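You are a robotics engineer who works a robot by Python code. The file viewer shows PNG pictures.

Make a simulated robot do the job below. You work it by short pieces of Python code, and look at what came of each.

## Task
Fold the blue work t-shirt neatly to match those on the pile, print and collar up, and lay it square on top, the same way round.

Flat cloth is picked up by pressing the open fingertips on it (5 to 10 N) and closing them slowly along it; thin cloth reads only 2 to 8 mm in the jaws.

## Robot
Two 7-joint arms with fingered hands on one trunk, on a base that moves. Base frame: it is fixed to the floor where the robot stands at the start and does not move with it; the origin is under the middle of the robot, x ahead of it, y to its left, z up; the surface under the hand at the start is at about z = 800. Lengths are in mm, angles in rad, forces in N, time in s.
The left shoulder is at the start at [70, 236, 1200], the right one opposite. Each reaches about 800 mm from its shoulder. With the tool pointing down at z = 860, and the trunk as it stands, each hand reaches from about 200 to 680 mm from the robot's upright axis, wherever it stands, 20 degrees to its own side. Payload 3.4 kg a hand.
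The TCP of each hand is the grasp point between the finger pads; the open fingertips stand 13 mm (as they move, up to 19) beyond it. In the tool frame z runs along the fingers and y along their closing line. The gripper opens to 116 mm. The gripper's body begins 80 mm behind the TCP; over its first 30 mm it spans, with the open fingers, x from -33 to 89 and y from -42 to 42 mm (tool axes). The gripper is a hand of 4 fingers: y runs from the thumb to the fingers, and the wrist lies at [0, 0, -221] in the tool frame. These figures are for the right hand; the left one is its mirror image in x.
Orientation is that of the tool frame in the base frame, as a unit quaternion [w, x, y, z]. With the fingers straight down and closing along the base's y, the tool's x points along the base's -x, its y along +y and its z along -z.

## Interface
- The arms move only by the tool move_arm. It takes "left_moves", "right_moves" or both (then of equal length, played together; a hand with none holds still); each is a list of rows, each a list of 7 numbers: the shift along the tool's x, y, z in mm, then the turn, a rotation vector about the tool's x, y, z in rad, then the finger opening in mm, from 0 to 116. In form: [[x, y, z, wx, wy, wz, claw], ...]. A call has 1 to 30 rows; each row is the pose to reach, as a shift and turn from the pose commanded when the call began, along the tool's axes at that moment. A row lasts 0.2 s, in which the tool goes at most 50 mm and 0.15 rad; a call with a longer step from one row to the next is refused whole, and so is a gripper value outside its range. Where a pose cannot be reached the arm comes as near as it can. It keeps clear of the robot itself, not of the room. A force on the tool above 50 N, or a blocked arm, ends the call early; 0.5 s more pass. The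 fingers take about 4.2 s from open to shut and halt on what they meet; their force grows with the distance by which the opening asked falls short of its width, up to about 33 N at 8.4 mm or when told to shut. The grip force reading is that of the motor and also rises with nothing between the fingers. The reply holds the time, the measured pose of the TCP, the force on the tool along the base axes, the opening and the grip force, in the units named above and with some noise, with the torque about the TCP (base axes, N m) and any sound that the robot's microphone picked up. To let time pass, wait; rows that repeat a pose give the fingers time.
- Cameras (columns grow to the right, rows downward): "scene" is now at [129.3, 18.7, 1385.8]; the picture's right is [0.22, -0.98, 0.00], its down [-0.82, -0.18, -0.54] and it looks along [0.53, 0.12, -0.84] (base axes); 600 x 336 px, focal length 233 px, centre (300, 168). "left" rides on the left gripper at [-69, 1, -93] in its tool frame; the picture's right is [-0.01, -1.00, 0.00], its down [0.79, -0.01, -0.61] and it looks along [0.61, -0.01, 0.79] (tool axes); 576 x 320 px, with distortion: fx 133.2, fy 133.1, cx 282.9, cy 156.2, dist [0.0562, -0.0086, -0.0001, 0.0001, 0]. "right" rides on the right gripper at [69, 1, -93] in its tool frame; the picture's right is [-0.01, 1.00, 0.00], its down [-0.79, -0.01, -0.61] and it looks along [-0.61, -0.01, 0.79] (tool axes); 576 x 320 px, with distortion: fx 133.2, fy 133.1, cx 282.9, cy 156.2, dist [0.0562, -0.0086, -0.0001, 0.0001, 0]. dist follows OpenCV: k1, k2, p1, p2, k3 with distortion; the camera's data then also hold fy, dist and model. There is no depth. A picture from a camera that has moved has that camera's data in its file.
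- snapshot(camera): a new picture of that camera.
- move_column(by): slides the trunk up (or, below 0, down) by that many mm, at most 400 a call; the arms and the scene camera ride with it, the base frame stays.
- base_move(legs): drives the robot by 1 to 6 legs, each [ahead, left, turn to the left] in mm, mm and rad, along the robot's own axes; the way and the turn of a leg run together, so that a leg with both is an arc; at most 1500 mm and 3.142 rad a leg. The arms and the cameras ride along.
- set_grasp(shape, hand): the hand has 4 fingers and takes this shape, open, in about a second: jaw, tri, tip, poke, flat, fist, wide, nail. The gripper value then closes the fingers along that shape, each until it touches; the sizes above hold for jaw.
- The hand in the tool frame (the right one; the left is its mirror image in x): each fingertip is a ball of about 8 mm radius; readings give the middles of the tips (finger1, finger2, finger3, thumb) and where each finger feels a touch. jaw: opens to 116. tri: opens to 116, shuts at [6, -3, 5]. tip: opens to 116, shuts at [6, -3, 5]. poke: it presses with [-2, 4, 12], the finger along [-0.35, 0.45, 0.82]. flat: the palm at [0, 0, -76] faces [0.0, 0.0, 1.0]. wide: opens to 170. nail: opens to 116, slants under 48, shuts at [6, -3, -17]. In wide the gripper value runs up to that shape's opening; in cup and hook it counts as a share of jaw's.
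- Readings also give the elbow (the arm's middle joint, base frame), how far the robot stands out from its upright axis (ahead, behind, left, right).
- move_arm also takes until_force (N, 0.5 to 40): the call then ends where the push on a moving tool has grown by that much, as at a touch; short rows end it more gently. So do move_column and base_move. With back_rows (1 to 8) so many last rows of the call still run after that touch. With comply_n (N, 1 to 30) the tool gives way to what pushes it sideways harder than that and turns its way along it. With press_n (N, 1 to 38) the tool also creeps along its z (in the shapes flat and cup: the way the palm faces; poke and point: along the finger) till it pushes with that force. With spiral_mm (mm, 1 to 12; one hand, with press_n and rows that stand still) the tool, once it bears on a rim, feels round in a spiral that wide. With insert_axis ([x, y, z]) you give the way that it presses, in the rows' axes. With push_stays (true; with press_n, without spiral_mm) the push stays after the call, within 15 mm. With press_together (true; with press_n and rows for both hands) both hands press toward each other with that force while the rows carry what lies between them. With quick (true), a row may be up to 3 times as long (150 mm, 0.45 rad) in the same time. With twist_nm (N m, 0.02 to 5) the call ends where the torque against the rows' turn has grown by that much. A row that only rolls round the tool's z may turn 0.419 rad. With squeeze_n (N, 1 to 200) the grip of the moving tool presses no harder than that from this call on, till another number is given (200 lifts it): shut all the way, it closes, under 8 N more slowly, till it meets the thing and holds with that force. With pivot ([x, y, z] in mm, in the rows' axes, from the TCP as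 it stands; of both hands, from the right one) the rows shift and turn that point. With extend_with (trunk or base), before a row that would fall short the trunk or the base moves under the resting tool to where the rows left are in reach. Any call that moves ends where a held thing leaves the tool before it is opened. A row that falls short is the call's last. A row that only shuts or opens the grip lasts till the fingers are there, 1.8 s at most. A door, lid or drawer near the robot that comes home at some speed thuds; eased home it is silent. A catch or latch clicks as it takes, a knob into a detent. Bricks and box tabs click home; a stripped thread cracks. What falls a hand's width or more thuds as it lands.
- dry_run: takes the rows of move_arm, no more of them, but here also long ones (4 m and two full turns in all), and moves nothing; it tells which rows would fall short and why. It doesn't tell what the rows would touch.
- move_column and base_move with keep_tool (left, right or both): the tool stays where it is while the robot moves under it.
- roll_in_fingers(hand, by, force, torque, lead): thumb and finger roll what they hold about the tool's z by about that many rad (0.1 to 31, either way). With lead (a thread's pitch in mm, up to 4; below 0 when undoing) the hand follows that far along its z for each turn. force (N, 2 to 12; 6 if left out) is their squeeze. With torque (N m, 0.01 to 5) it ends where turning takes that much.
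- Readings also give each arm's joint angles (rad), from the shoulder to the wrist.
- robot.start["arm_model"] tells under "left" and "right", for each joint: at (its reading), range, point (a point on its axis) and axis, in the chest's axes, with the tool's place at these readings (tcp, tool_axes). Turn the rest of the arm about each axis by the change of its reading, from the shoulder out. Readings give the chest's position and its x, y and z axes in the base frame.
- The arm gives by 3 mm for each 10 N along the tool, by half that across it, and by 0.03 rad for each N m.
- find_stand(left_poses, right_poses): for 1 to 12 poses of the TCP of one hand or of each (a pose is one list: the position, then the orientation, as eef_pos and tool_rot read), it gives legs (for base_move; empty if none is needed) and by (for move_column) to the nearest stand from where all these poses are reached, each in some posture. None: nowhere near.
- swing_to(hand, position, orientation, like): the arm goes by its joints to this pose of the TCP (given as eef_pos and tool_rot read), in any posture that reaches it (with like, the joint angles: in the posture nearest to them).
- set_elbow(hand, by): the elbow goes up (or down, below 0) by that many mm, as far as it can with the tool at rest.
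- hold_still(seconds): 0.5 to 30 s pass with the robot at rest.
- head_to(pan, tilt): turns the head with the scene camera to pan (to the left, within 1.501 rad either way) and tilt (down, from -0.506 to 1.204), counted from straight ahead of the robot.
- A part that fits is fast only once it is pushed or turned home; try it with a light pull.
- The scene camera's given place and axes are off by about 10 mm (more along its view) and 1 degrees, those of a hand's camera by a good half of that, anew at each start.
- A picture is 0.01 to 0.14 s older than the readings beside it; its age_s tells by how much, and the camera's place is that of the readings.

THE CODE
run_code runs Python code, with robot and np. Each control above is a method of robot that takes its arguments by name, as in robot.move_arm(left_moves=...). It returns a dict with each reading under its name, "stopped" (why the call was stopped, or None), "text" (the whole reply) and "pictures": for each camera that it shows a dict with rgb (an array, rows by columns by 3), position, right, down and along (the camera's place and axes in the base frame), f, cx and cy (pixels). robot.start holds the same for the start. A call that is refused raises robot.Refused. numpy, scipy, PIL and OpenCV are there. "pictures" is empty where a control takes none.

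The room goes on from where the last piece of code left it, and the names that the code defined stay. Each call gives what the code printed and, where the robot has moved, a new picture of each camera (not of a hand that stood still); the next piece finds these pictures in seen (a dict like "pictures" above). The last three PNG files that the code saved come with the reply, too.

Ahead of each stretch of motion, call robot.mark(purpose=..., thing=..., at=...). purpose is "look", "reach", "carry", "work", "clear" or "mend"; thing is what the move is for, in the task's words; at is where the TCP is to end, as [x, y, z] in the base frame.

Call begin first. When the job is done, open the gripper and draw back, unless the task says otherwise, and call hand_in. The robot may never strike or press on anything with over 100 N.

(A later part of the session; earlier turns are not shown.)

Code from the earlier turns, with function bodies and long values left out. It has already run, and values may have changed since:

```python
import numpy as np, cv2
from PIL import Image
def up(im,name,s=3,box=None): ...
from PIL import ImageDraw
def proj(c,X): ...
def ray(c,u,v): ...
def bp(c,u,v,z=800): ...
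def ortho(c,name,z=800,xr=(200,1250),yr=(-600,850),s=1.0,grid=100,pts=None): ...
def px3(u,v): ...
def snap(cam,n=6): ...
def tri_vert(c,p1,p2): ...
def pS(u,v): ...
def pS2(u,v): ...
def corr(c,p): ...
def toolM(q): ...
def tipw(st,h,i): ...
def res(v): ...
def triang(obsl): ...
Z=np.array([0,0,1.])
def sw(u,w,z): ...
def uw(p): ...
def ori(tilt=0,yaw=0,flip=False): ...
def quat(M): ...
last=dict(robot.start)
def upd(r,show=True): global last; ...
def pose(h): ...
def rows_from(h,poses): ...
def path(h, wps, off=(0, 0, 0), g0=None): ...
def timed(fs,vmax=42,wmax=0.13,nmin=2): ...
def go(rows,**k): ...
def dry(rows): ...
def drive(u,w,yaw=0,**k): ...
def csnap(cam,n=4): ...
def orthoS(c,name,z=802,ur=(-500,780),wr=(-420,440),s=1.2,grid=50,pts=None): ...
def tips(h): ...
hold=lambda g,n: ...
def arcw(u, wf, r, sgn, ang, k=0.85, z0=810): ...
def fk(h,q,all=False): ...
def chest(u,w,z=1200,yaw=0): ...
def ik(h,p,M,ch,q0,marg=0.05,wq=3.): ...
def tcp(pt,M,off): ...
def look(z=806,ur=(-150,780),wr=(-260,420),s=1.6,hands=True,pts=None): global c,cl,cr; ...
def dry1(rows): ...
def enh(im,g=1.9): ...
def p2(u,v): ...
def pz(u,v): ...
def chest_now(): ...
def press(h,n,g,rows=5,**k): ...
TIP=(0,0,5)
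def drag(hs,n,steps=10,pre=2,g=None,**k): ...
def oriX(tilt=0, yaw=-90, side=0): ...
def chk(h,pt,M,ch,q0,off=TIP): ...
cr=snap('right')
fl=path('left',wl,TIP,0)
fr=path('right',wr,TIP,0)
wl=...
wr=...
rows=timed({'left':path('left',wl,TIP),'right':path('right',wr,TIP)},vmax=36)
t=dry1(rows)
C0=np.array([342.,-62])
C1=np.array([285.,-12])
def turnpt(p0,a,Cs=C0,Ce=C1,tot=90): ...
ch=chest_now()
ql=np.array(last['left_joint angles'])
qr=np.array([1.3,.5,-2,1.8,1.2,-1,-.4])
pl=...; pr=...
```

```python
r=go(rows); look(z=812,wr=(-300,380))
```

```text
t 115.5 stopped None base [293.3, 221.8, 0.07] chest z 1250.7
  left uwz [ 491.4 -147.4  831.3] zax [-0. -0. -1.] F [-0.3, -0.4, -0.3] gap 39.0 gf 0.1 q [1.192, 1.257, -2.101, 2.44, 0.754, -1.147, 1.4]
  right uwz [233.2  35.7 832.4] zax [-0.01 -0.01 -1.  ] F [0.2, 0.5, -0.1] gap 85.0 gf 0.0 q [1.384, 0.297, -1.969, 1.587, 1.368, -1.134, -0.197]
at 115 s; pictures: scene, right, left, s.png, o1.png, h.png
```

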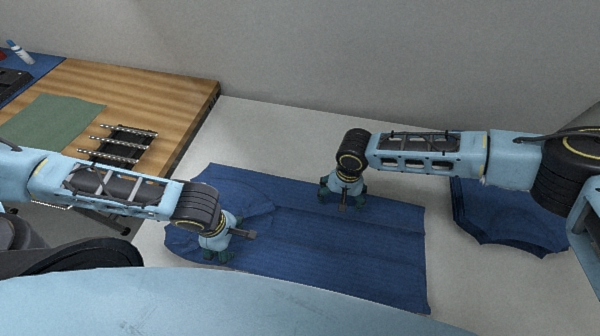

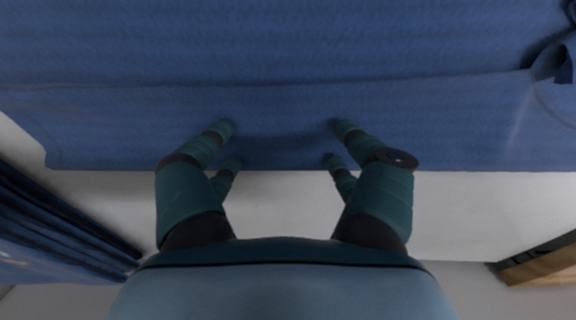

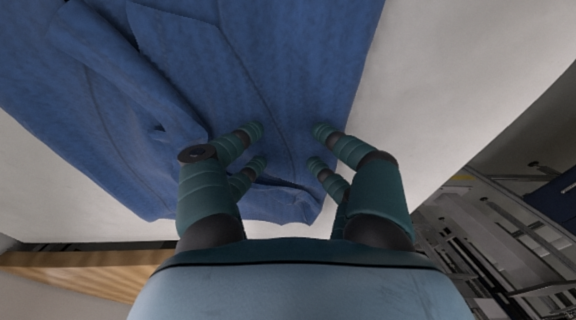

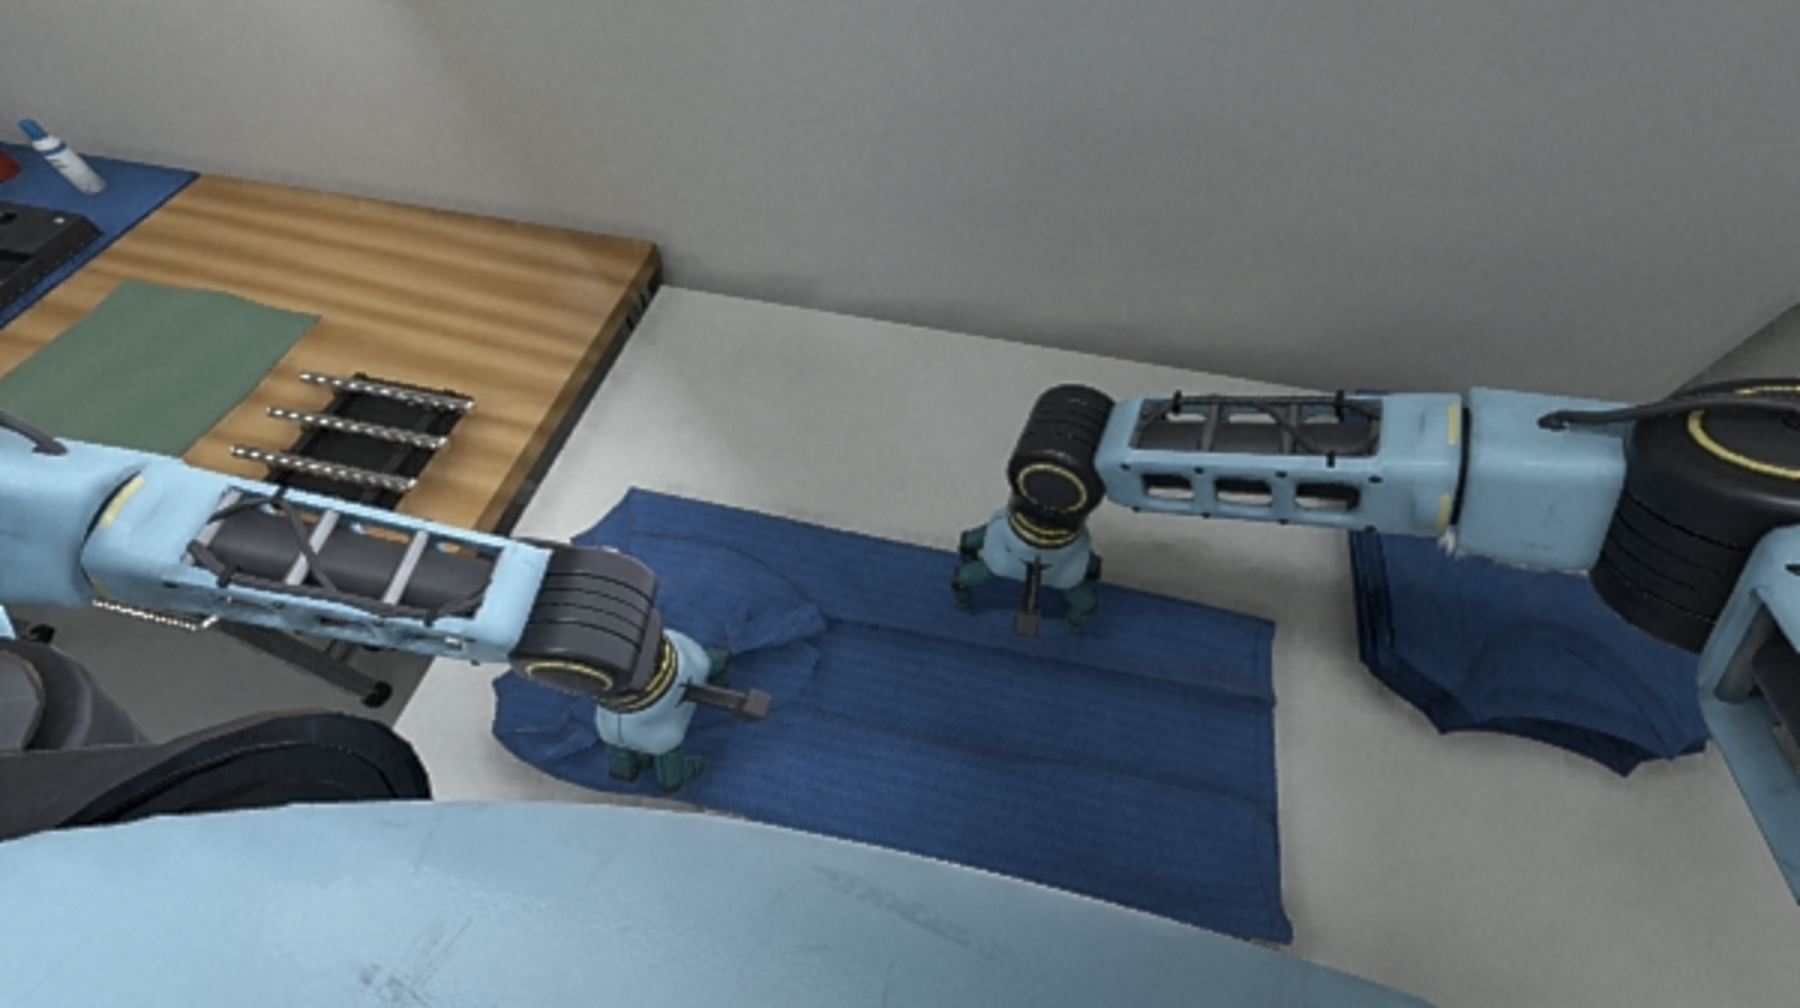

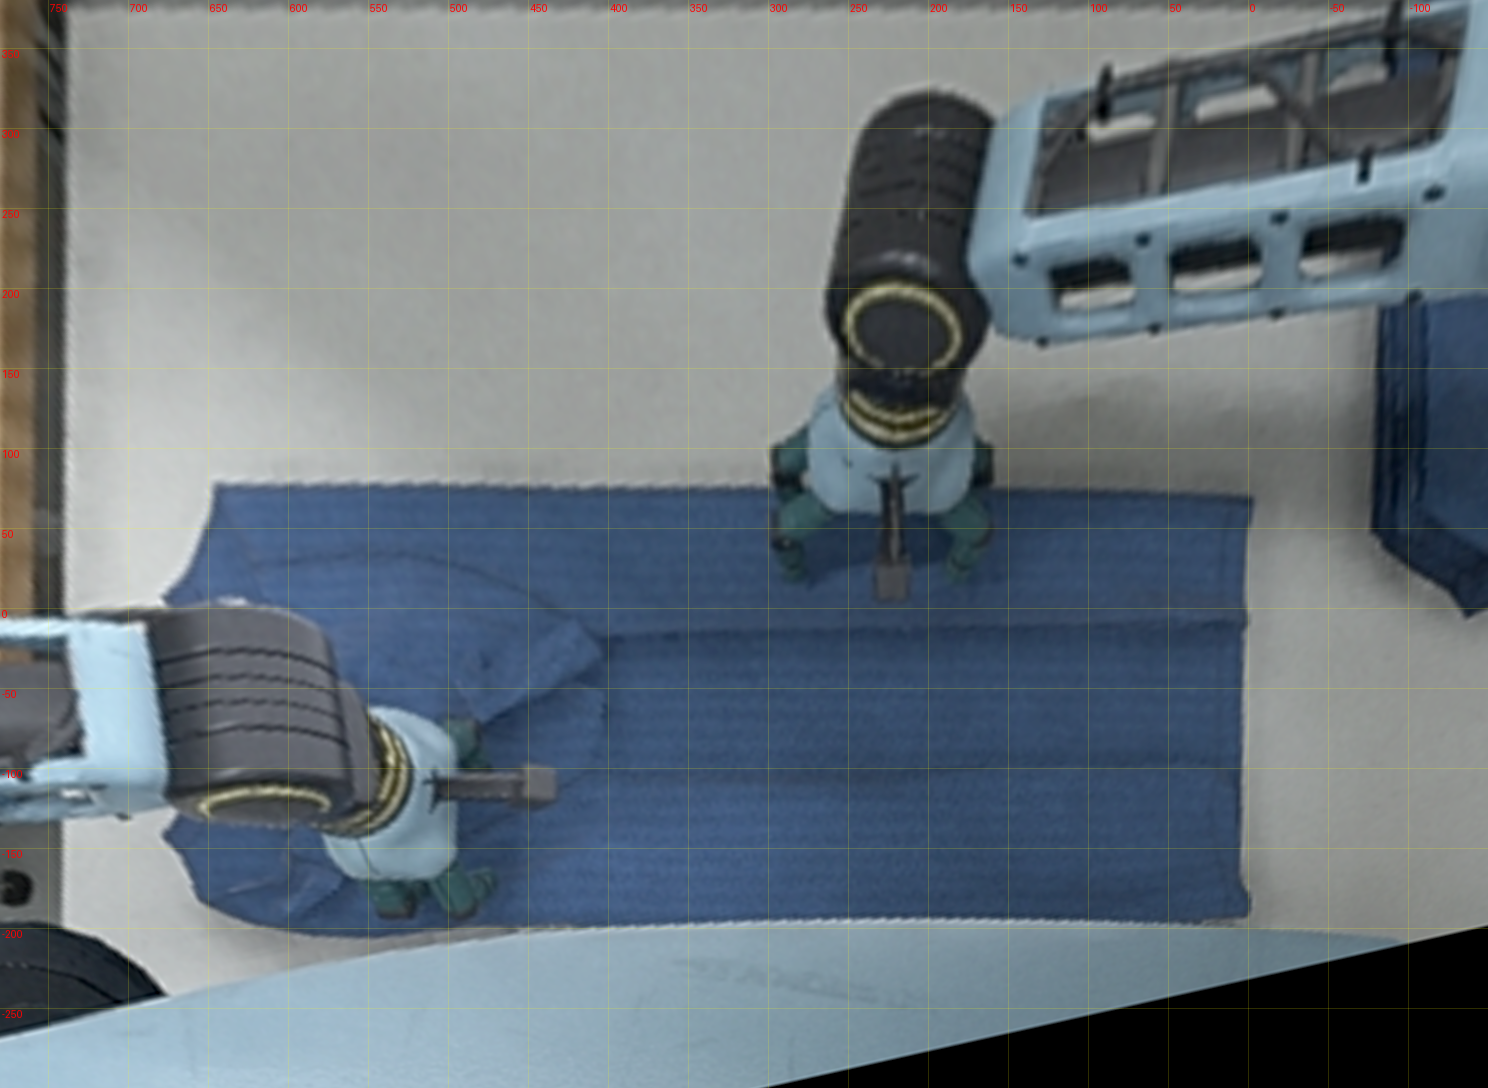

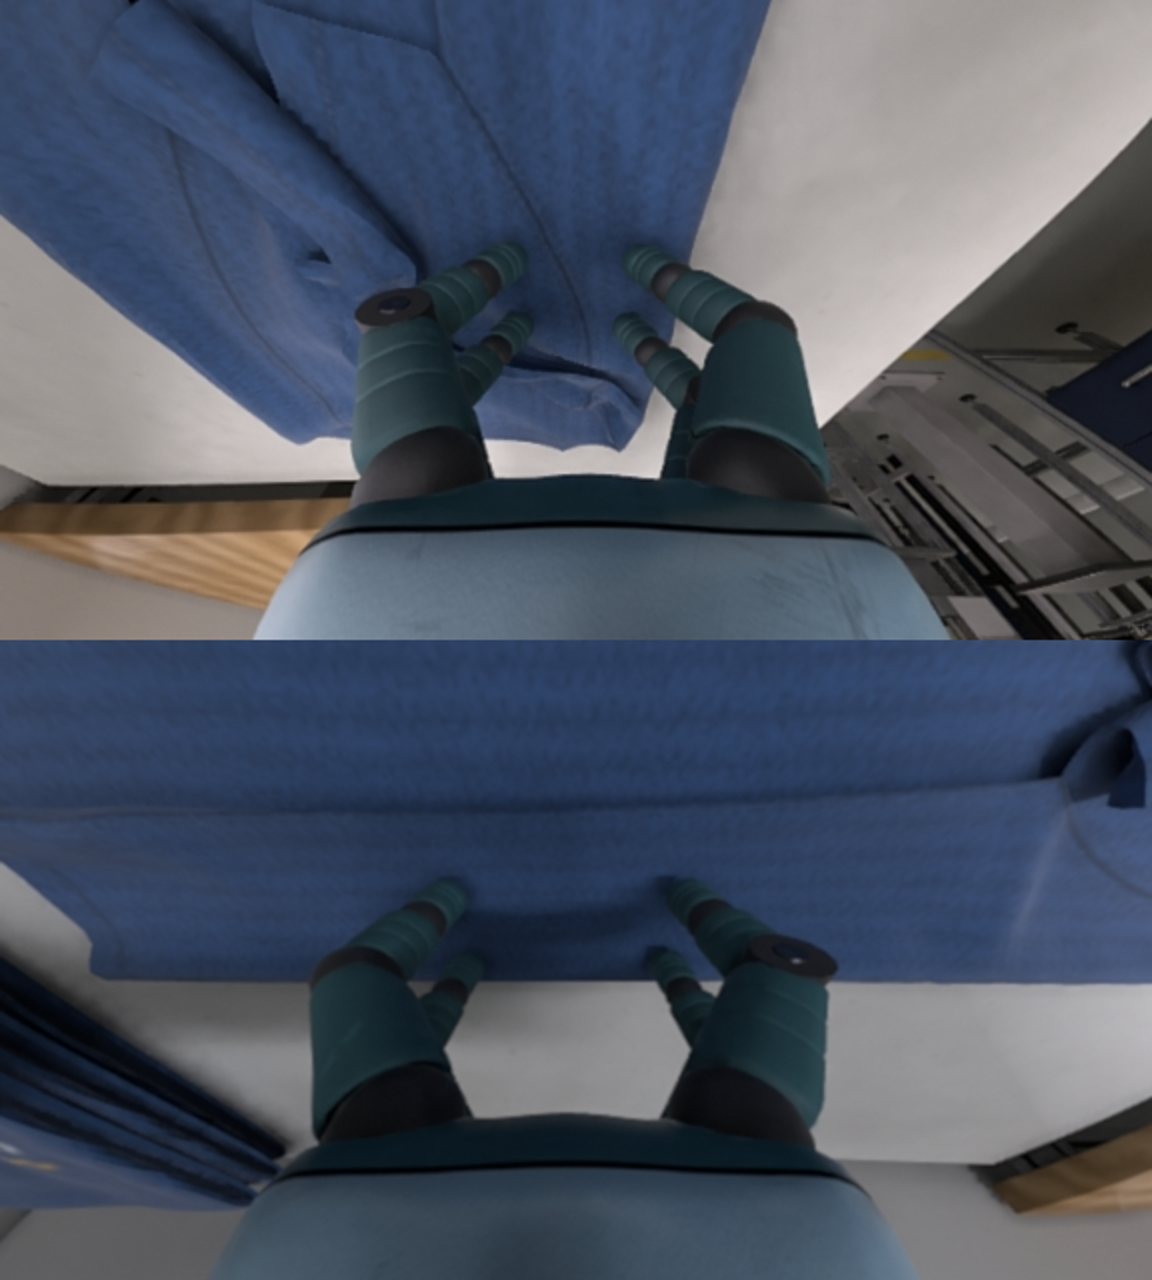

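```python
robot.mark(purpose='work',thing='blue work t-shirt (turn it, collar away)',at=sw(371,145,818).round().tolist())
C1=np.array([285.,-5])
def turnpt(p0,a):
    f=a/90; th=np.radians(a); d=np.array(p0)-C0
    Cc=C0+(C1-C0)*[f**1.3,np.sin(min(1,f/0.7)*np.pi/2)]
    return Cc+np.array([d[0]*np.cos(th)-d[1]*np.sin(th), d[0]*np.sin(th)+d[1]*np.cos(th)])
rows=timed({'left':path('left',[(sw(492,-148,815),oriX(),40)],TIP,40),'right':path('right',[(sw(233,36,815),oriX(0,0),84)],TIP,84)},vmax=14)
r=go(rows)
N=20; w=np.ones(N); w[0]=w[-1]=.35; w[1]=w[-2]=.7; an=np.r_[0,0,0,90*np.cumsum(w)/w.sum()]
zl=last['left_eef_pos'][2]; zr=last['right_eef_pos'][2]
rows={'left_moves':rows_from('left',[(sw(*turnpt((492,-148),a),zl),oriX(0,-90-a),40) for a in an]),
      'right_moves':rows_from('right',[(sw(*turnpt((233,36),a),zr),oriX(0,-a),84) for a in an])}
t=dry1(rows); print(t)
if t.startswith('every'):
    r=go(rows,press_n=6); look(z=808,ur=(-150,700),wr=(-380,400),s=1.4)
```

```text
t 116.6 stopped None base [293.3, 221.8, 0.07] chest z 1251.1
  left uwz [ 492.5 -148.4  819.8] zax [ 0.01  0.   -1.  ] F [0.2, -0.6, 0.1] gap 39.0 gf 0.1 q [1.162, 1.239, -2.108, 2.41, 0.714, -1.122, 1.426]
  right uwz [233.   36.7 820.2] zax [ 0.  0. -1.] F [0.1, 0.4, 0.6] gap 85.0 gf 0.1 q [1.372, 0.286, -1.995, 1.566, 1.354, -1.093, -0.201]
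every row is in reach
t 121.8 stopped None base [293.3, 221.8, 0.07] chest z 1251.1
  left uwz [369.2 144.5 816.4] zax [-0.01 -0.   -1.  ] F [-1.2, 1.6, 6.6] gap 39.8 gf 0.3 q [1.285, 0.33, -1.834, 1.145, 1.459, -1.141, -0.7]
  right uwz [ 186.5 -113.8  816.3] zax [ 0. -0. -1.] F [2.0, -0.7, 5.8] gap 81.9 gf 0.0 q [1.098, 0.588, -1.918, 2.14, 0.883, -1.321, 1.71]
at 123 s; pictures: scene, right, left, s.png, o1.png, h.png
```

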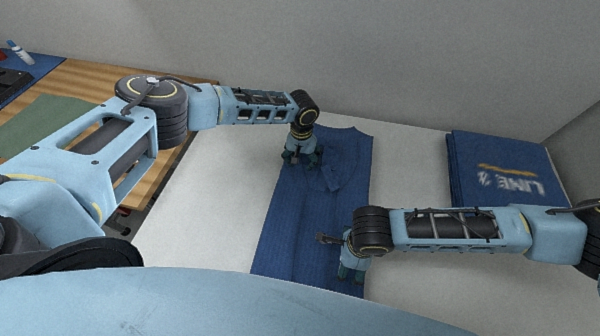

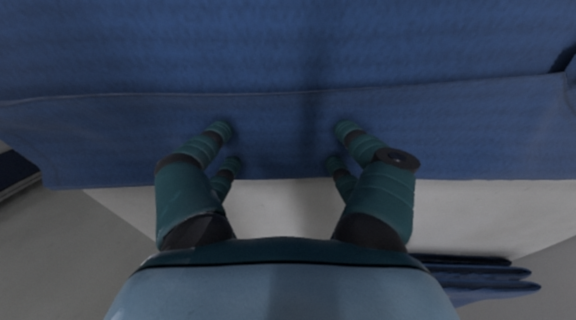

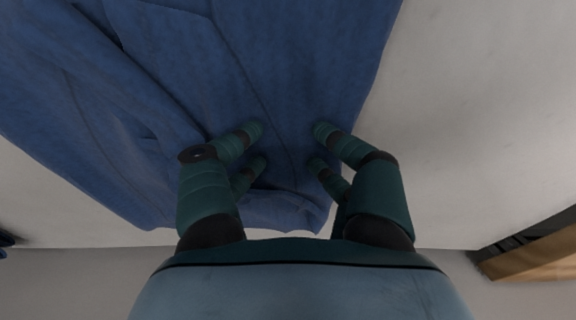

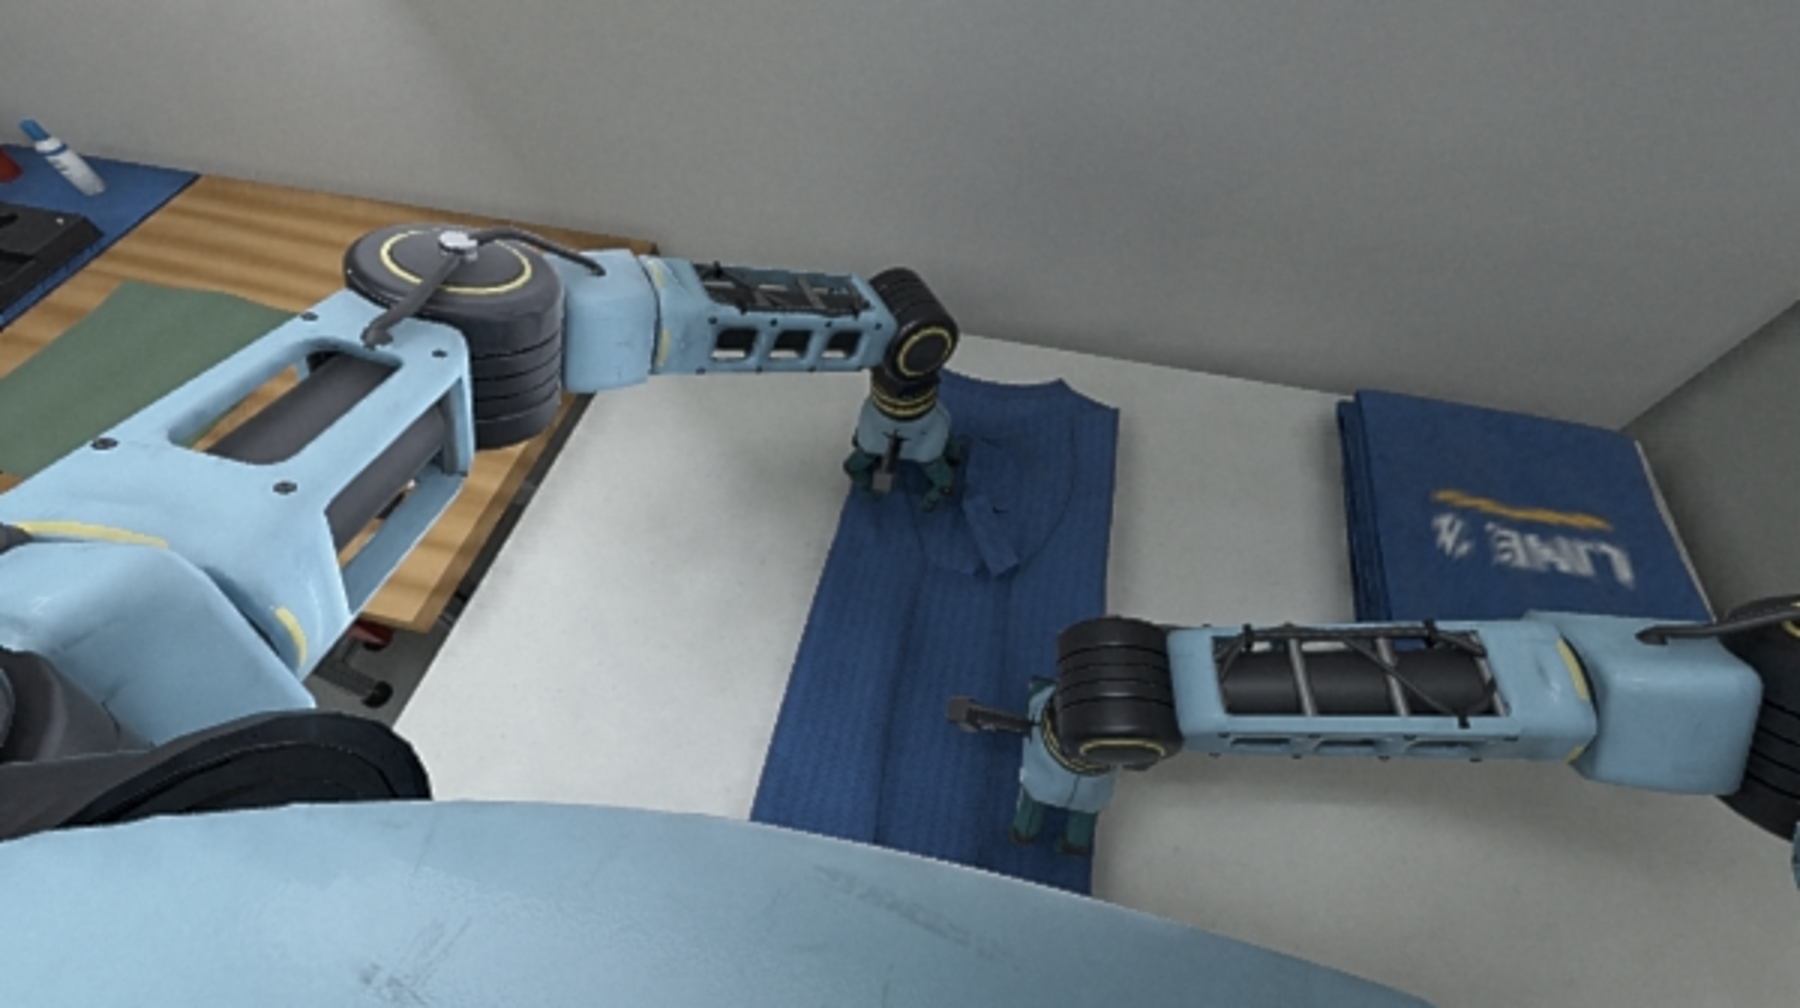

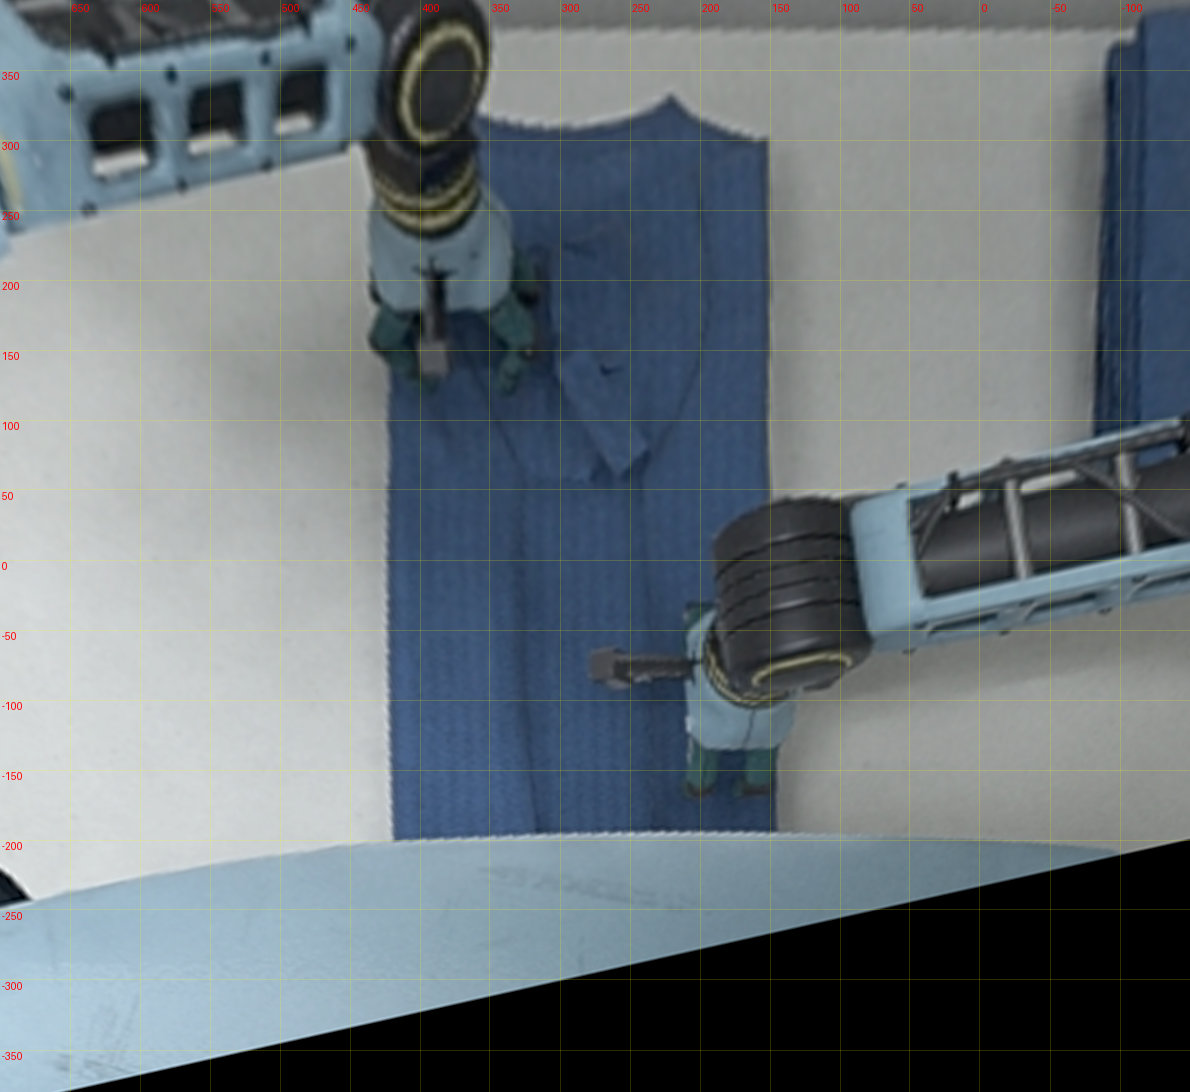

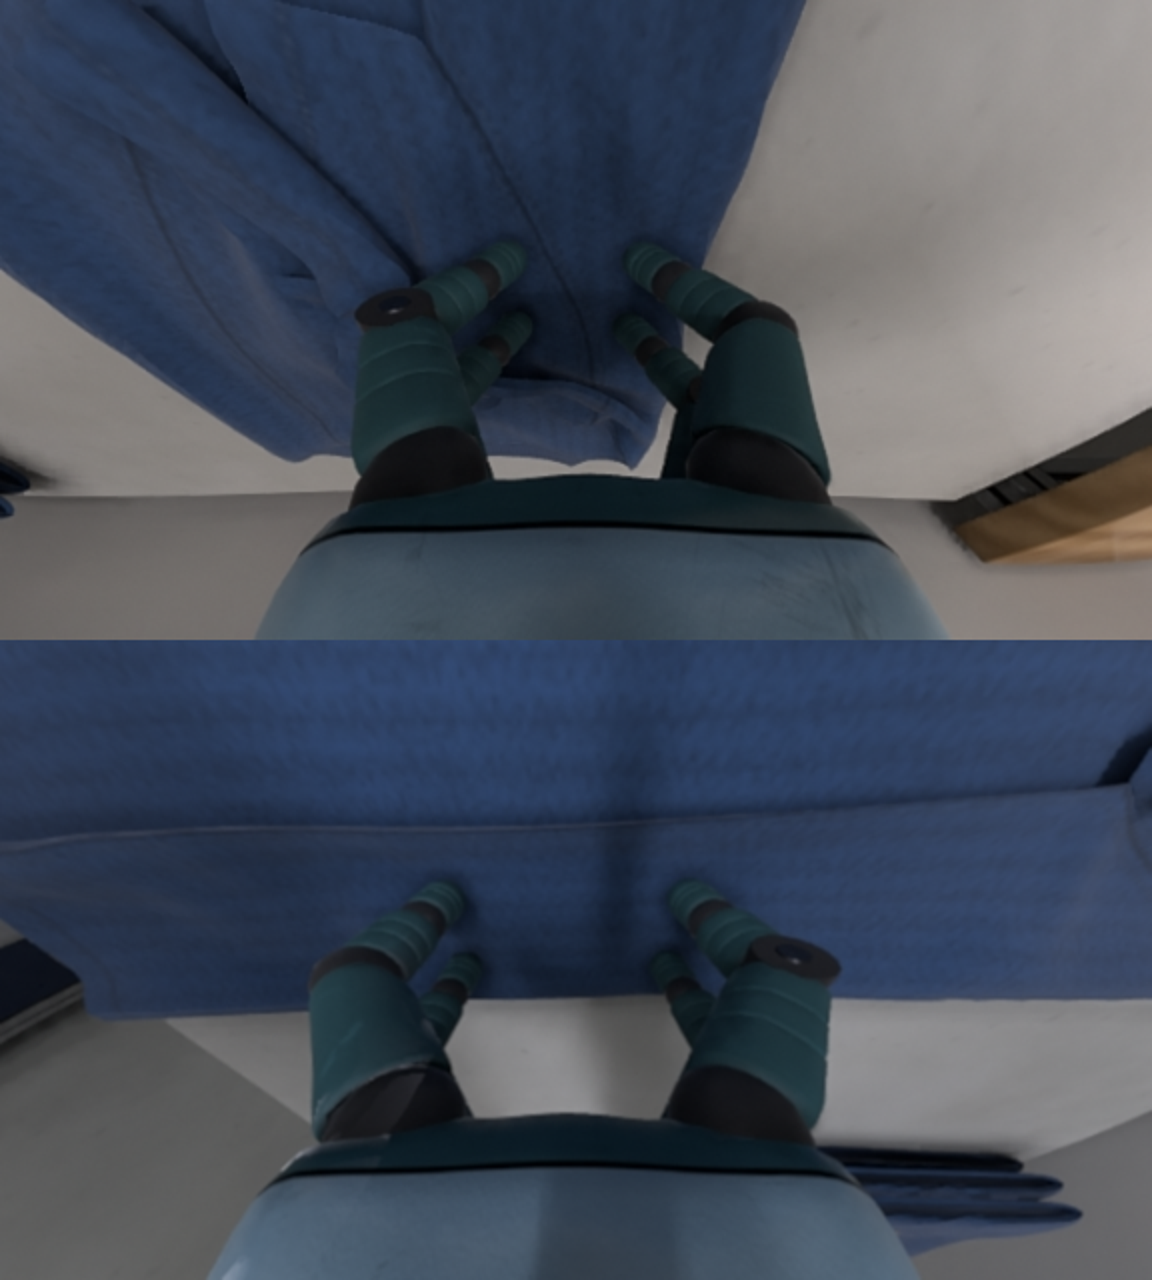

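```python
import inspect
look(z=808,ur=(-420,620),wr=(-380,420),s=1.3)
```

```text
at 123 s; pictures: s.png, o1.png, h.png
```

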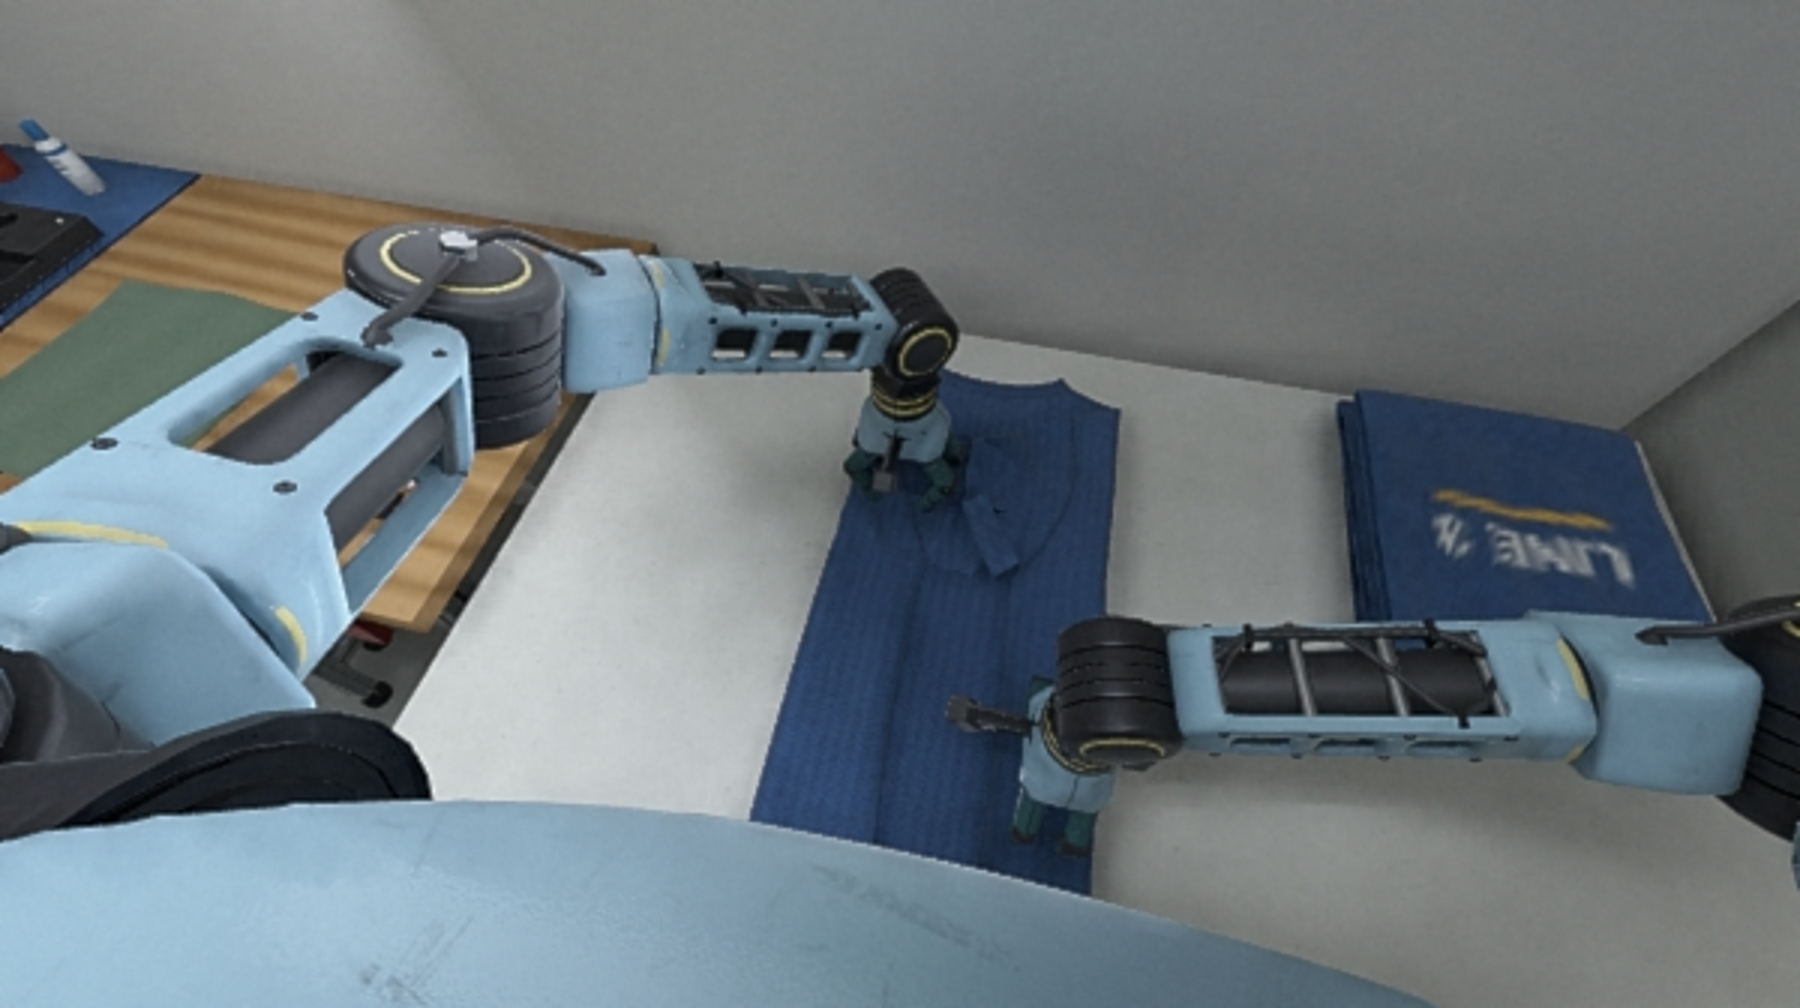

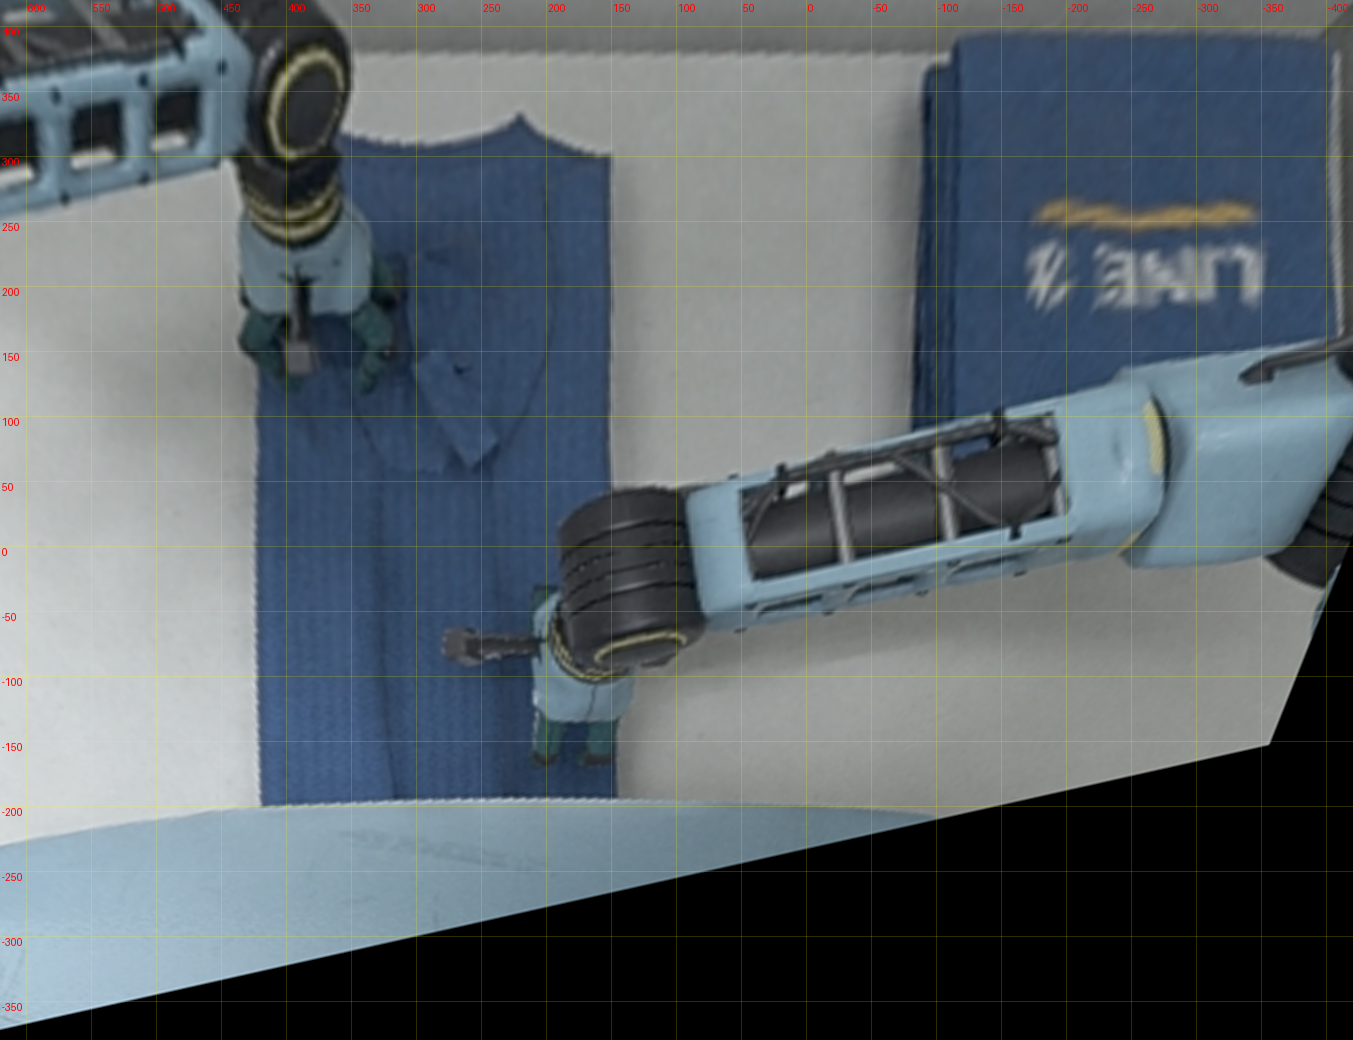

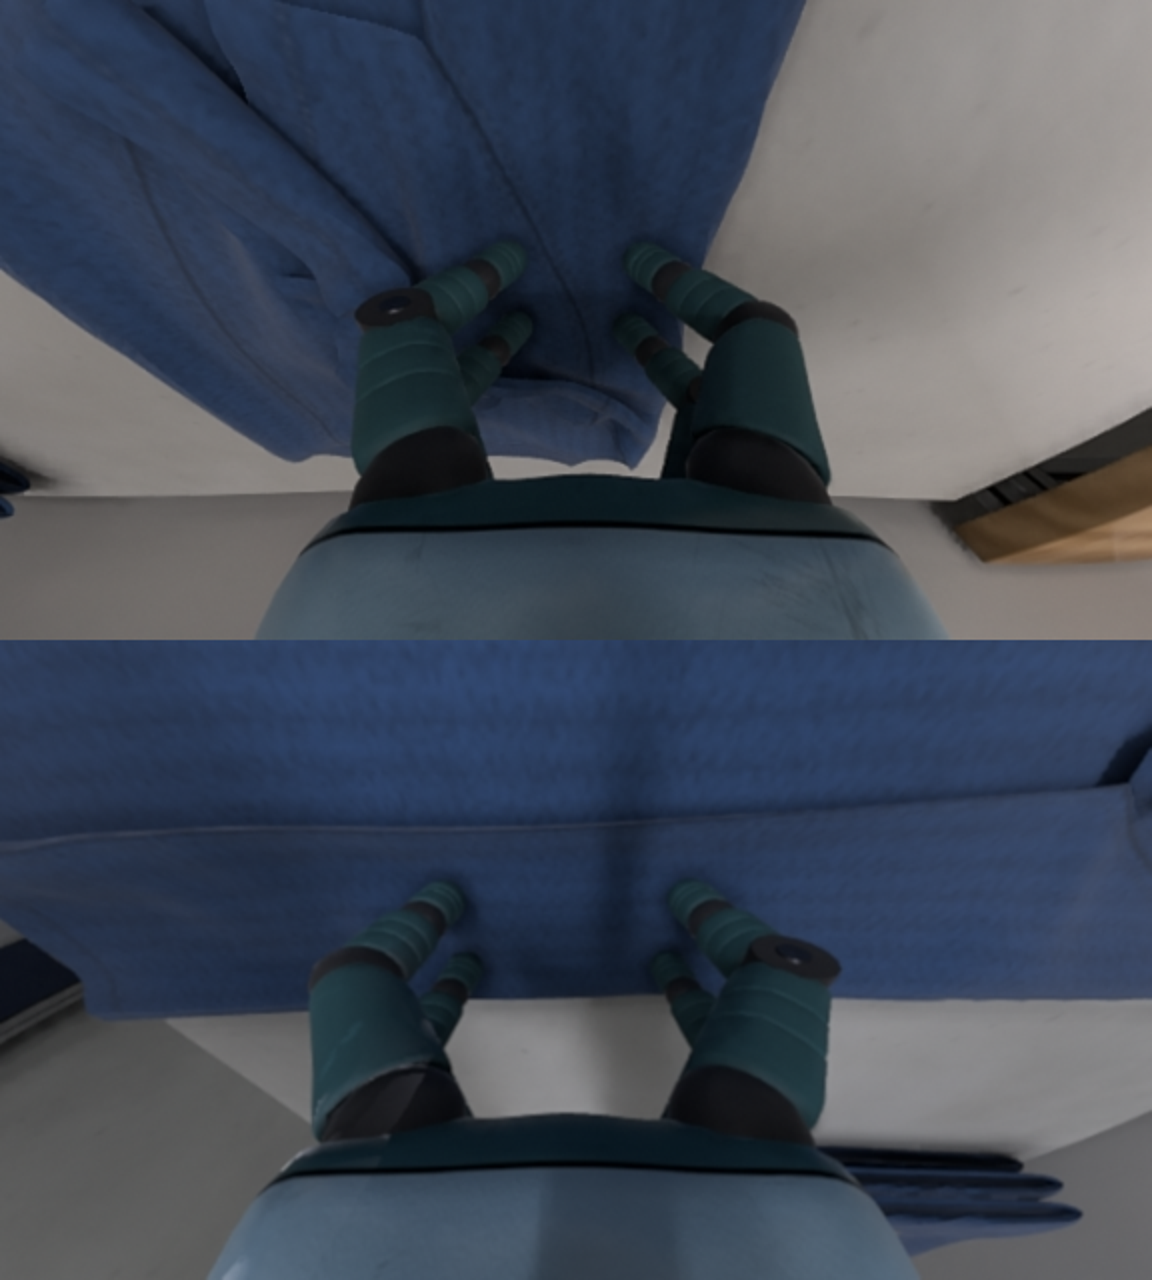

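```python
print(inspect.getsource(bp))
for px in [(170/2,(1022-640)/2),(90/2,(1018-640)/2),(84/2,(985-640)/2),(55/2,(940-640)/2),(2,(905-640)/2),(310/2,(1120-640)/2)]:
    print(px,uw(bp(cr,px,803)).round())
orthoS(cr,'o2.png',z=803,ur=(50,520),wr=(-480,0),s=2)
up(cr['rgb'][100:260,0:200],'z.png',6)
```

```text
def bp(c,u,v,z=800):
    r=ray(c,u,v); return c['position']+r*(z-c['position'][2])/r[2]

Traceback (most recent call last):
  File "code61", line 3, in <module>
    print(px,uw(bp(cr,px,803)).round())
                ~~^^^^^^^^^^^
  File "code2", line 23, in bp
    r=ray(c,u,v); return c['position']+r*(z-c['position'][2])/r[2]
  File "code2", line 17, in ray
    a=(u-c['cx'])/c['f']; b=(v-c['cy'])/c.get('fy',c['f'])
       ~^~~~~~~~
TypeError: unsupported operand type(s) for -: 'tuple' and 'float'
at 123 s; pictures: none, as the robot has not moved
```

```python
for px in [(170/2,(1022-640)/2),(90/2,(1018-640)/2),(84/2,(985-640)/2),(55/2,(940-640)/2),(2,(905-640)/2),(310/2,(1120-640)/2)]:
    print(px,uw(bp(cr,*px,803)).round())
orthoS(cr,'o2.png',z=803,ur=(50,520),wr=(-480,0),s=2)
up(cr['rgb'][100:260,0:200],'z.png',6)
```

```text
(85.0, 191.0) [ 124. -342.  803.]
(45.0, 189.0) [ 128. -381.  803.]
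(42.0, 172.5) [ 154. -358.  803.]
(27.5, 150.0) [ 181. -342.  803.]
(2, 132.5) [ 199. -345.  803.]
(155.0, 240.0) [ -12. -340.  803.]
at 123 s; pictures: o2.png, z.png
```

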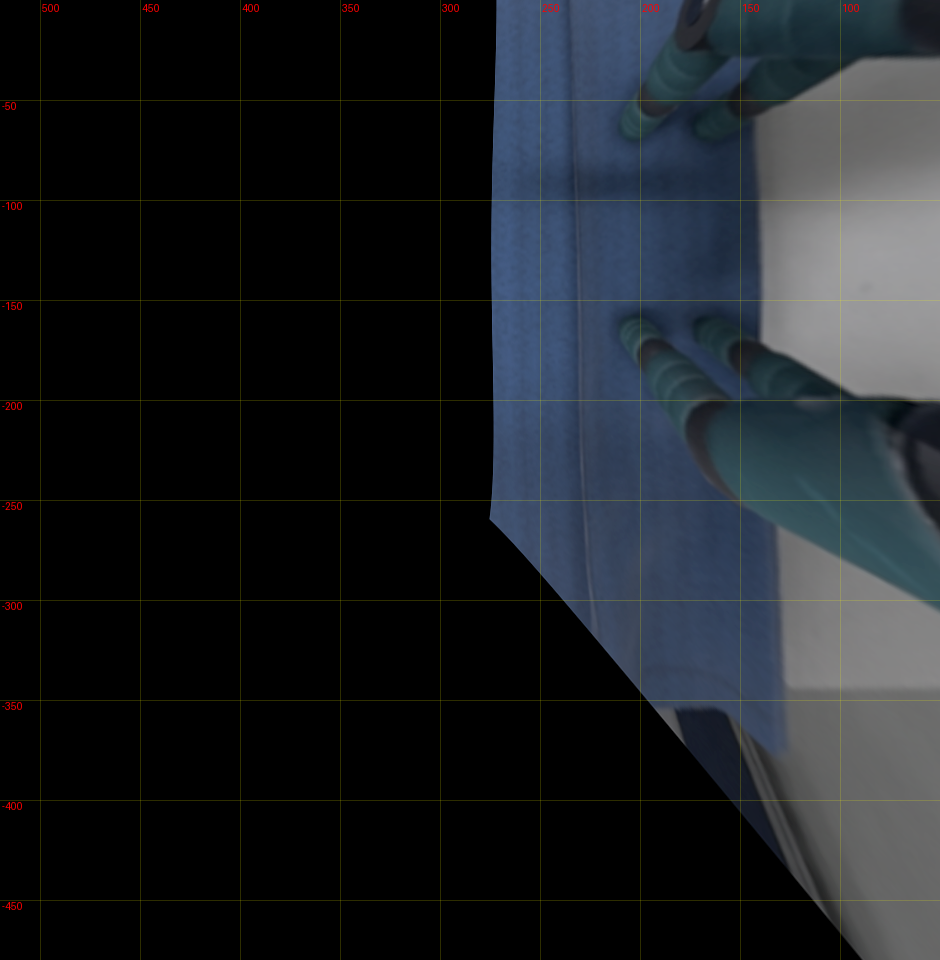

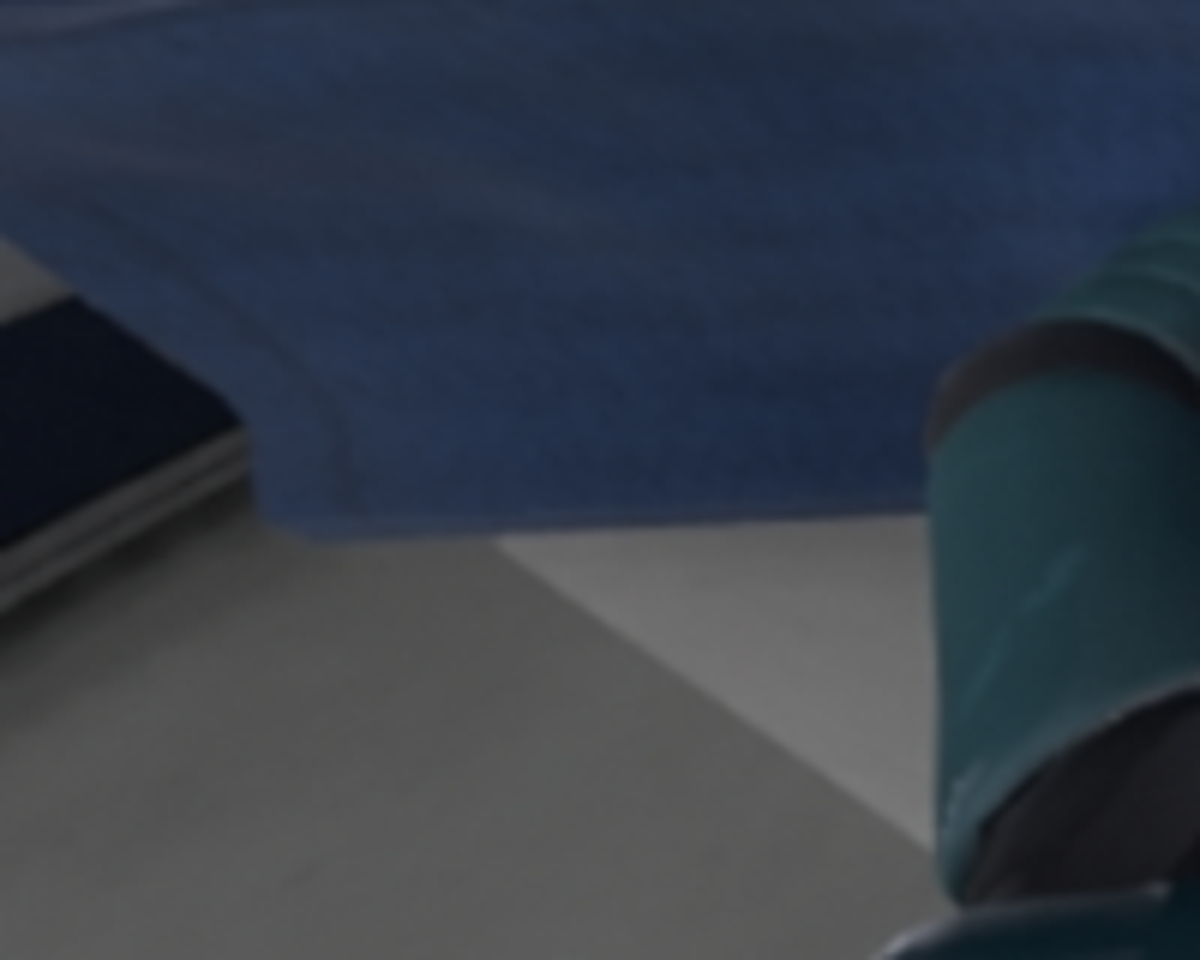

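```python
def sim2d(wps,Lb=20,L=624,mu=0.35,muc=1.0,ds=8.,v=200.,edge=None):
    N=int(round(L/ds))+1; ds=L/(N-1); g=9810.
    x=np.c_[np.linspace(-L,0,N),np.zeros(N)]; vel=np.zeros_like(x)
    EA=6e4*g; B=Lb**3*g; dt=1.2e-4; m=ds
    P=np.array([[0,0]]+wps,float); S=np.r_[0,np.cumsum(np.linalg.norm(np.diff(P,axis=0),axis=1))]
    out=[]; t=0; anchor=x[:,0].copy(); kc=g*ds/0.15
    for k in range(1,len(P)):
        T=(S[k]-S[k-1])/v
        for i in range(int((T+0.35)/dt)):
            a=min(1,i*dt/T); a=a*a*(3-2*a); x[-1]=P[k-1]+(P[k]-P[k-1])*a; vel[-1]=0
            e=np.diff(x,axis=0); l=np.hypot(e[:,0],e[:,1]); tt=e/l[:,None]
            f=np.zeros_like(x); fs=(EA*(l/ds-1))[:,None]*tt; f[:-1]+=fs; f[1:]-=fs
            th=np.arctan2(tt[:-1,0]*tt[1:,1]-tt[:-1,1]*tt[1:,0],(tt[:-1]*tt[1:]).sum(1)); Mo=B*th/ds
            n=np.c_[-tt[:,1],tt[:,0]]/l[:,None]; q=np.r_[Mo,0]-np.r_[0,Mo]; fb=q[:,None]*n; f[1:]+=fb; f[:-1]-=fb
            f[:,1]-=m*g
            top=np.arange(N)>np.argmax(x[:,0])+2; fl=np.where(top,9.,0.)
            Nn=np.maximum(0,kc*(fl-x[:,1])); f[:,1]+=Nn-(Nn>0)*m*150*vel[:,1]
            lim=np.where(top,muc,mu)*Nn; ft=np.clip(kc*(anchor-x[:,0]),-lim,lim); anchor=x[:,0]+ft/kc; f[:,0]+=ft
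            vel+=dt*(f/m-6*vel); x+=dt*vel
        out.append(x.copy())
    return out
import time
t0=time.time()
res={}
for Lb in (14,24):
    o=sim2d([[-70,70],[-70,235],[-240,235],[-360,235],[-440,130],[-490,50],[-510,12]],Lb=Lb); res[Lb]=o
    for x in o: print(Lb,'hand',x[-1].round(),'hem',x[0,0].round(),'maxx',x[:,0].max().round(),'top len',round((len(x)-1-np.argmax(x[:,0]))*8.))
print(time.time()-t0)
I=Image.new('RGB',(1400,1200),'white'); d=ImageDraw.Draw(I)
for j,Lb in enumerate(res):
    for x in res[Lb]: d.line([(1320+2*a,560+600*j-2*b) for a,b in x],fill=(0,0,0))
I.save('z.png')
```

```text
14 hand [-70.  70.] hem -624.0 maxx -64.0 top len 48
14 hand [-70. 235.] hem -558.0 maxx -70.0 top len 0
14 hand [-240.  235.] hem -558.0 maxx -184.0 top len 248
14 hand [-360.  235.] hem -558.0 maxx -248.0 top len 312
14 hand [-440.  130.] hem -558.0 maxx -248.0 top len 312
14 hand [-490.   50.] hem -558.0 maxx -248.0 top len 312
14 hand [-510.   12.] hem -558.0 maxx -248.0 top len 312
24 hand [-70.  70.] hem -628.0 maxx -63.0 top len 40
24 hand [-70. 235.] hem -558.0 maxx -70.0 top len 0
24 hand [-240.  235.] hem -558.0 maxx -174.0 top len 232
24 hand [-360.  235.] hem -558.0 maxx -253.0 top len 312
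24 hand [-440.  130.] hem -558.0 maxx -253.0 top len 312
24 hand [-490.   50.] hem -558.0 maxx -253.0 top len 312
24 hand [-510.   12.] hem -558.0 maxx -253.0 top len 312
6.14021372795105
at 123 s; pictures: z.png
```

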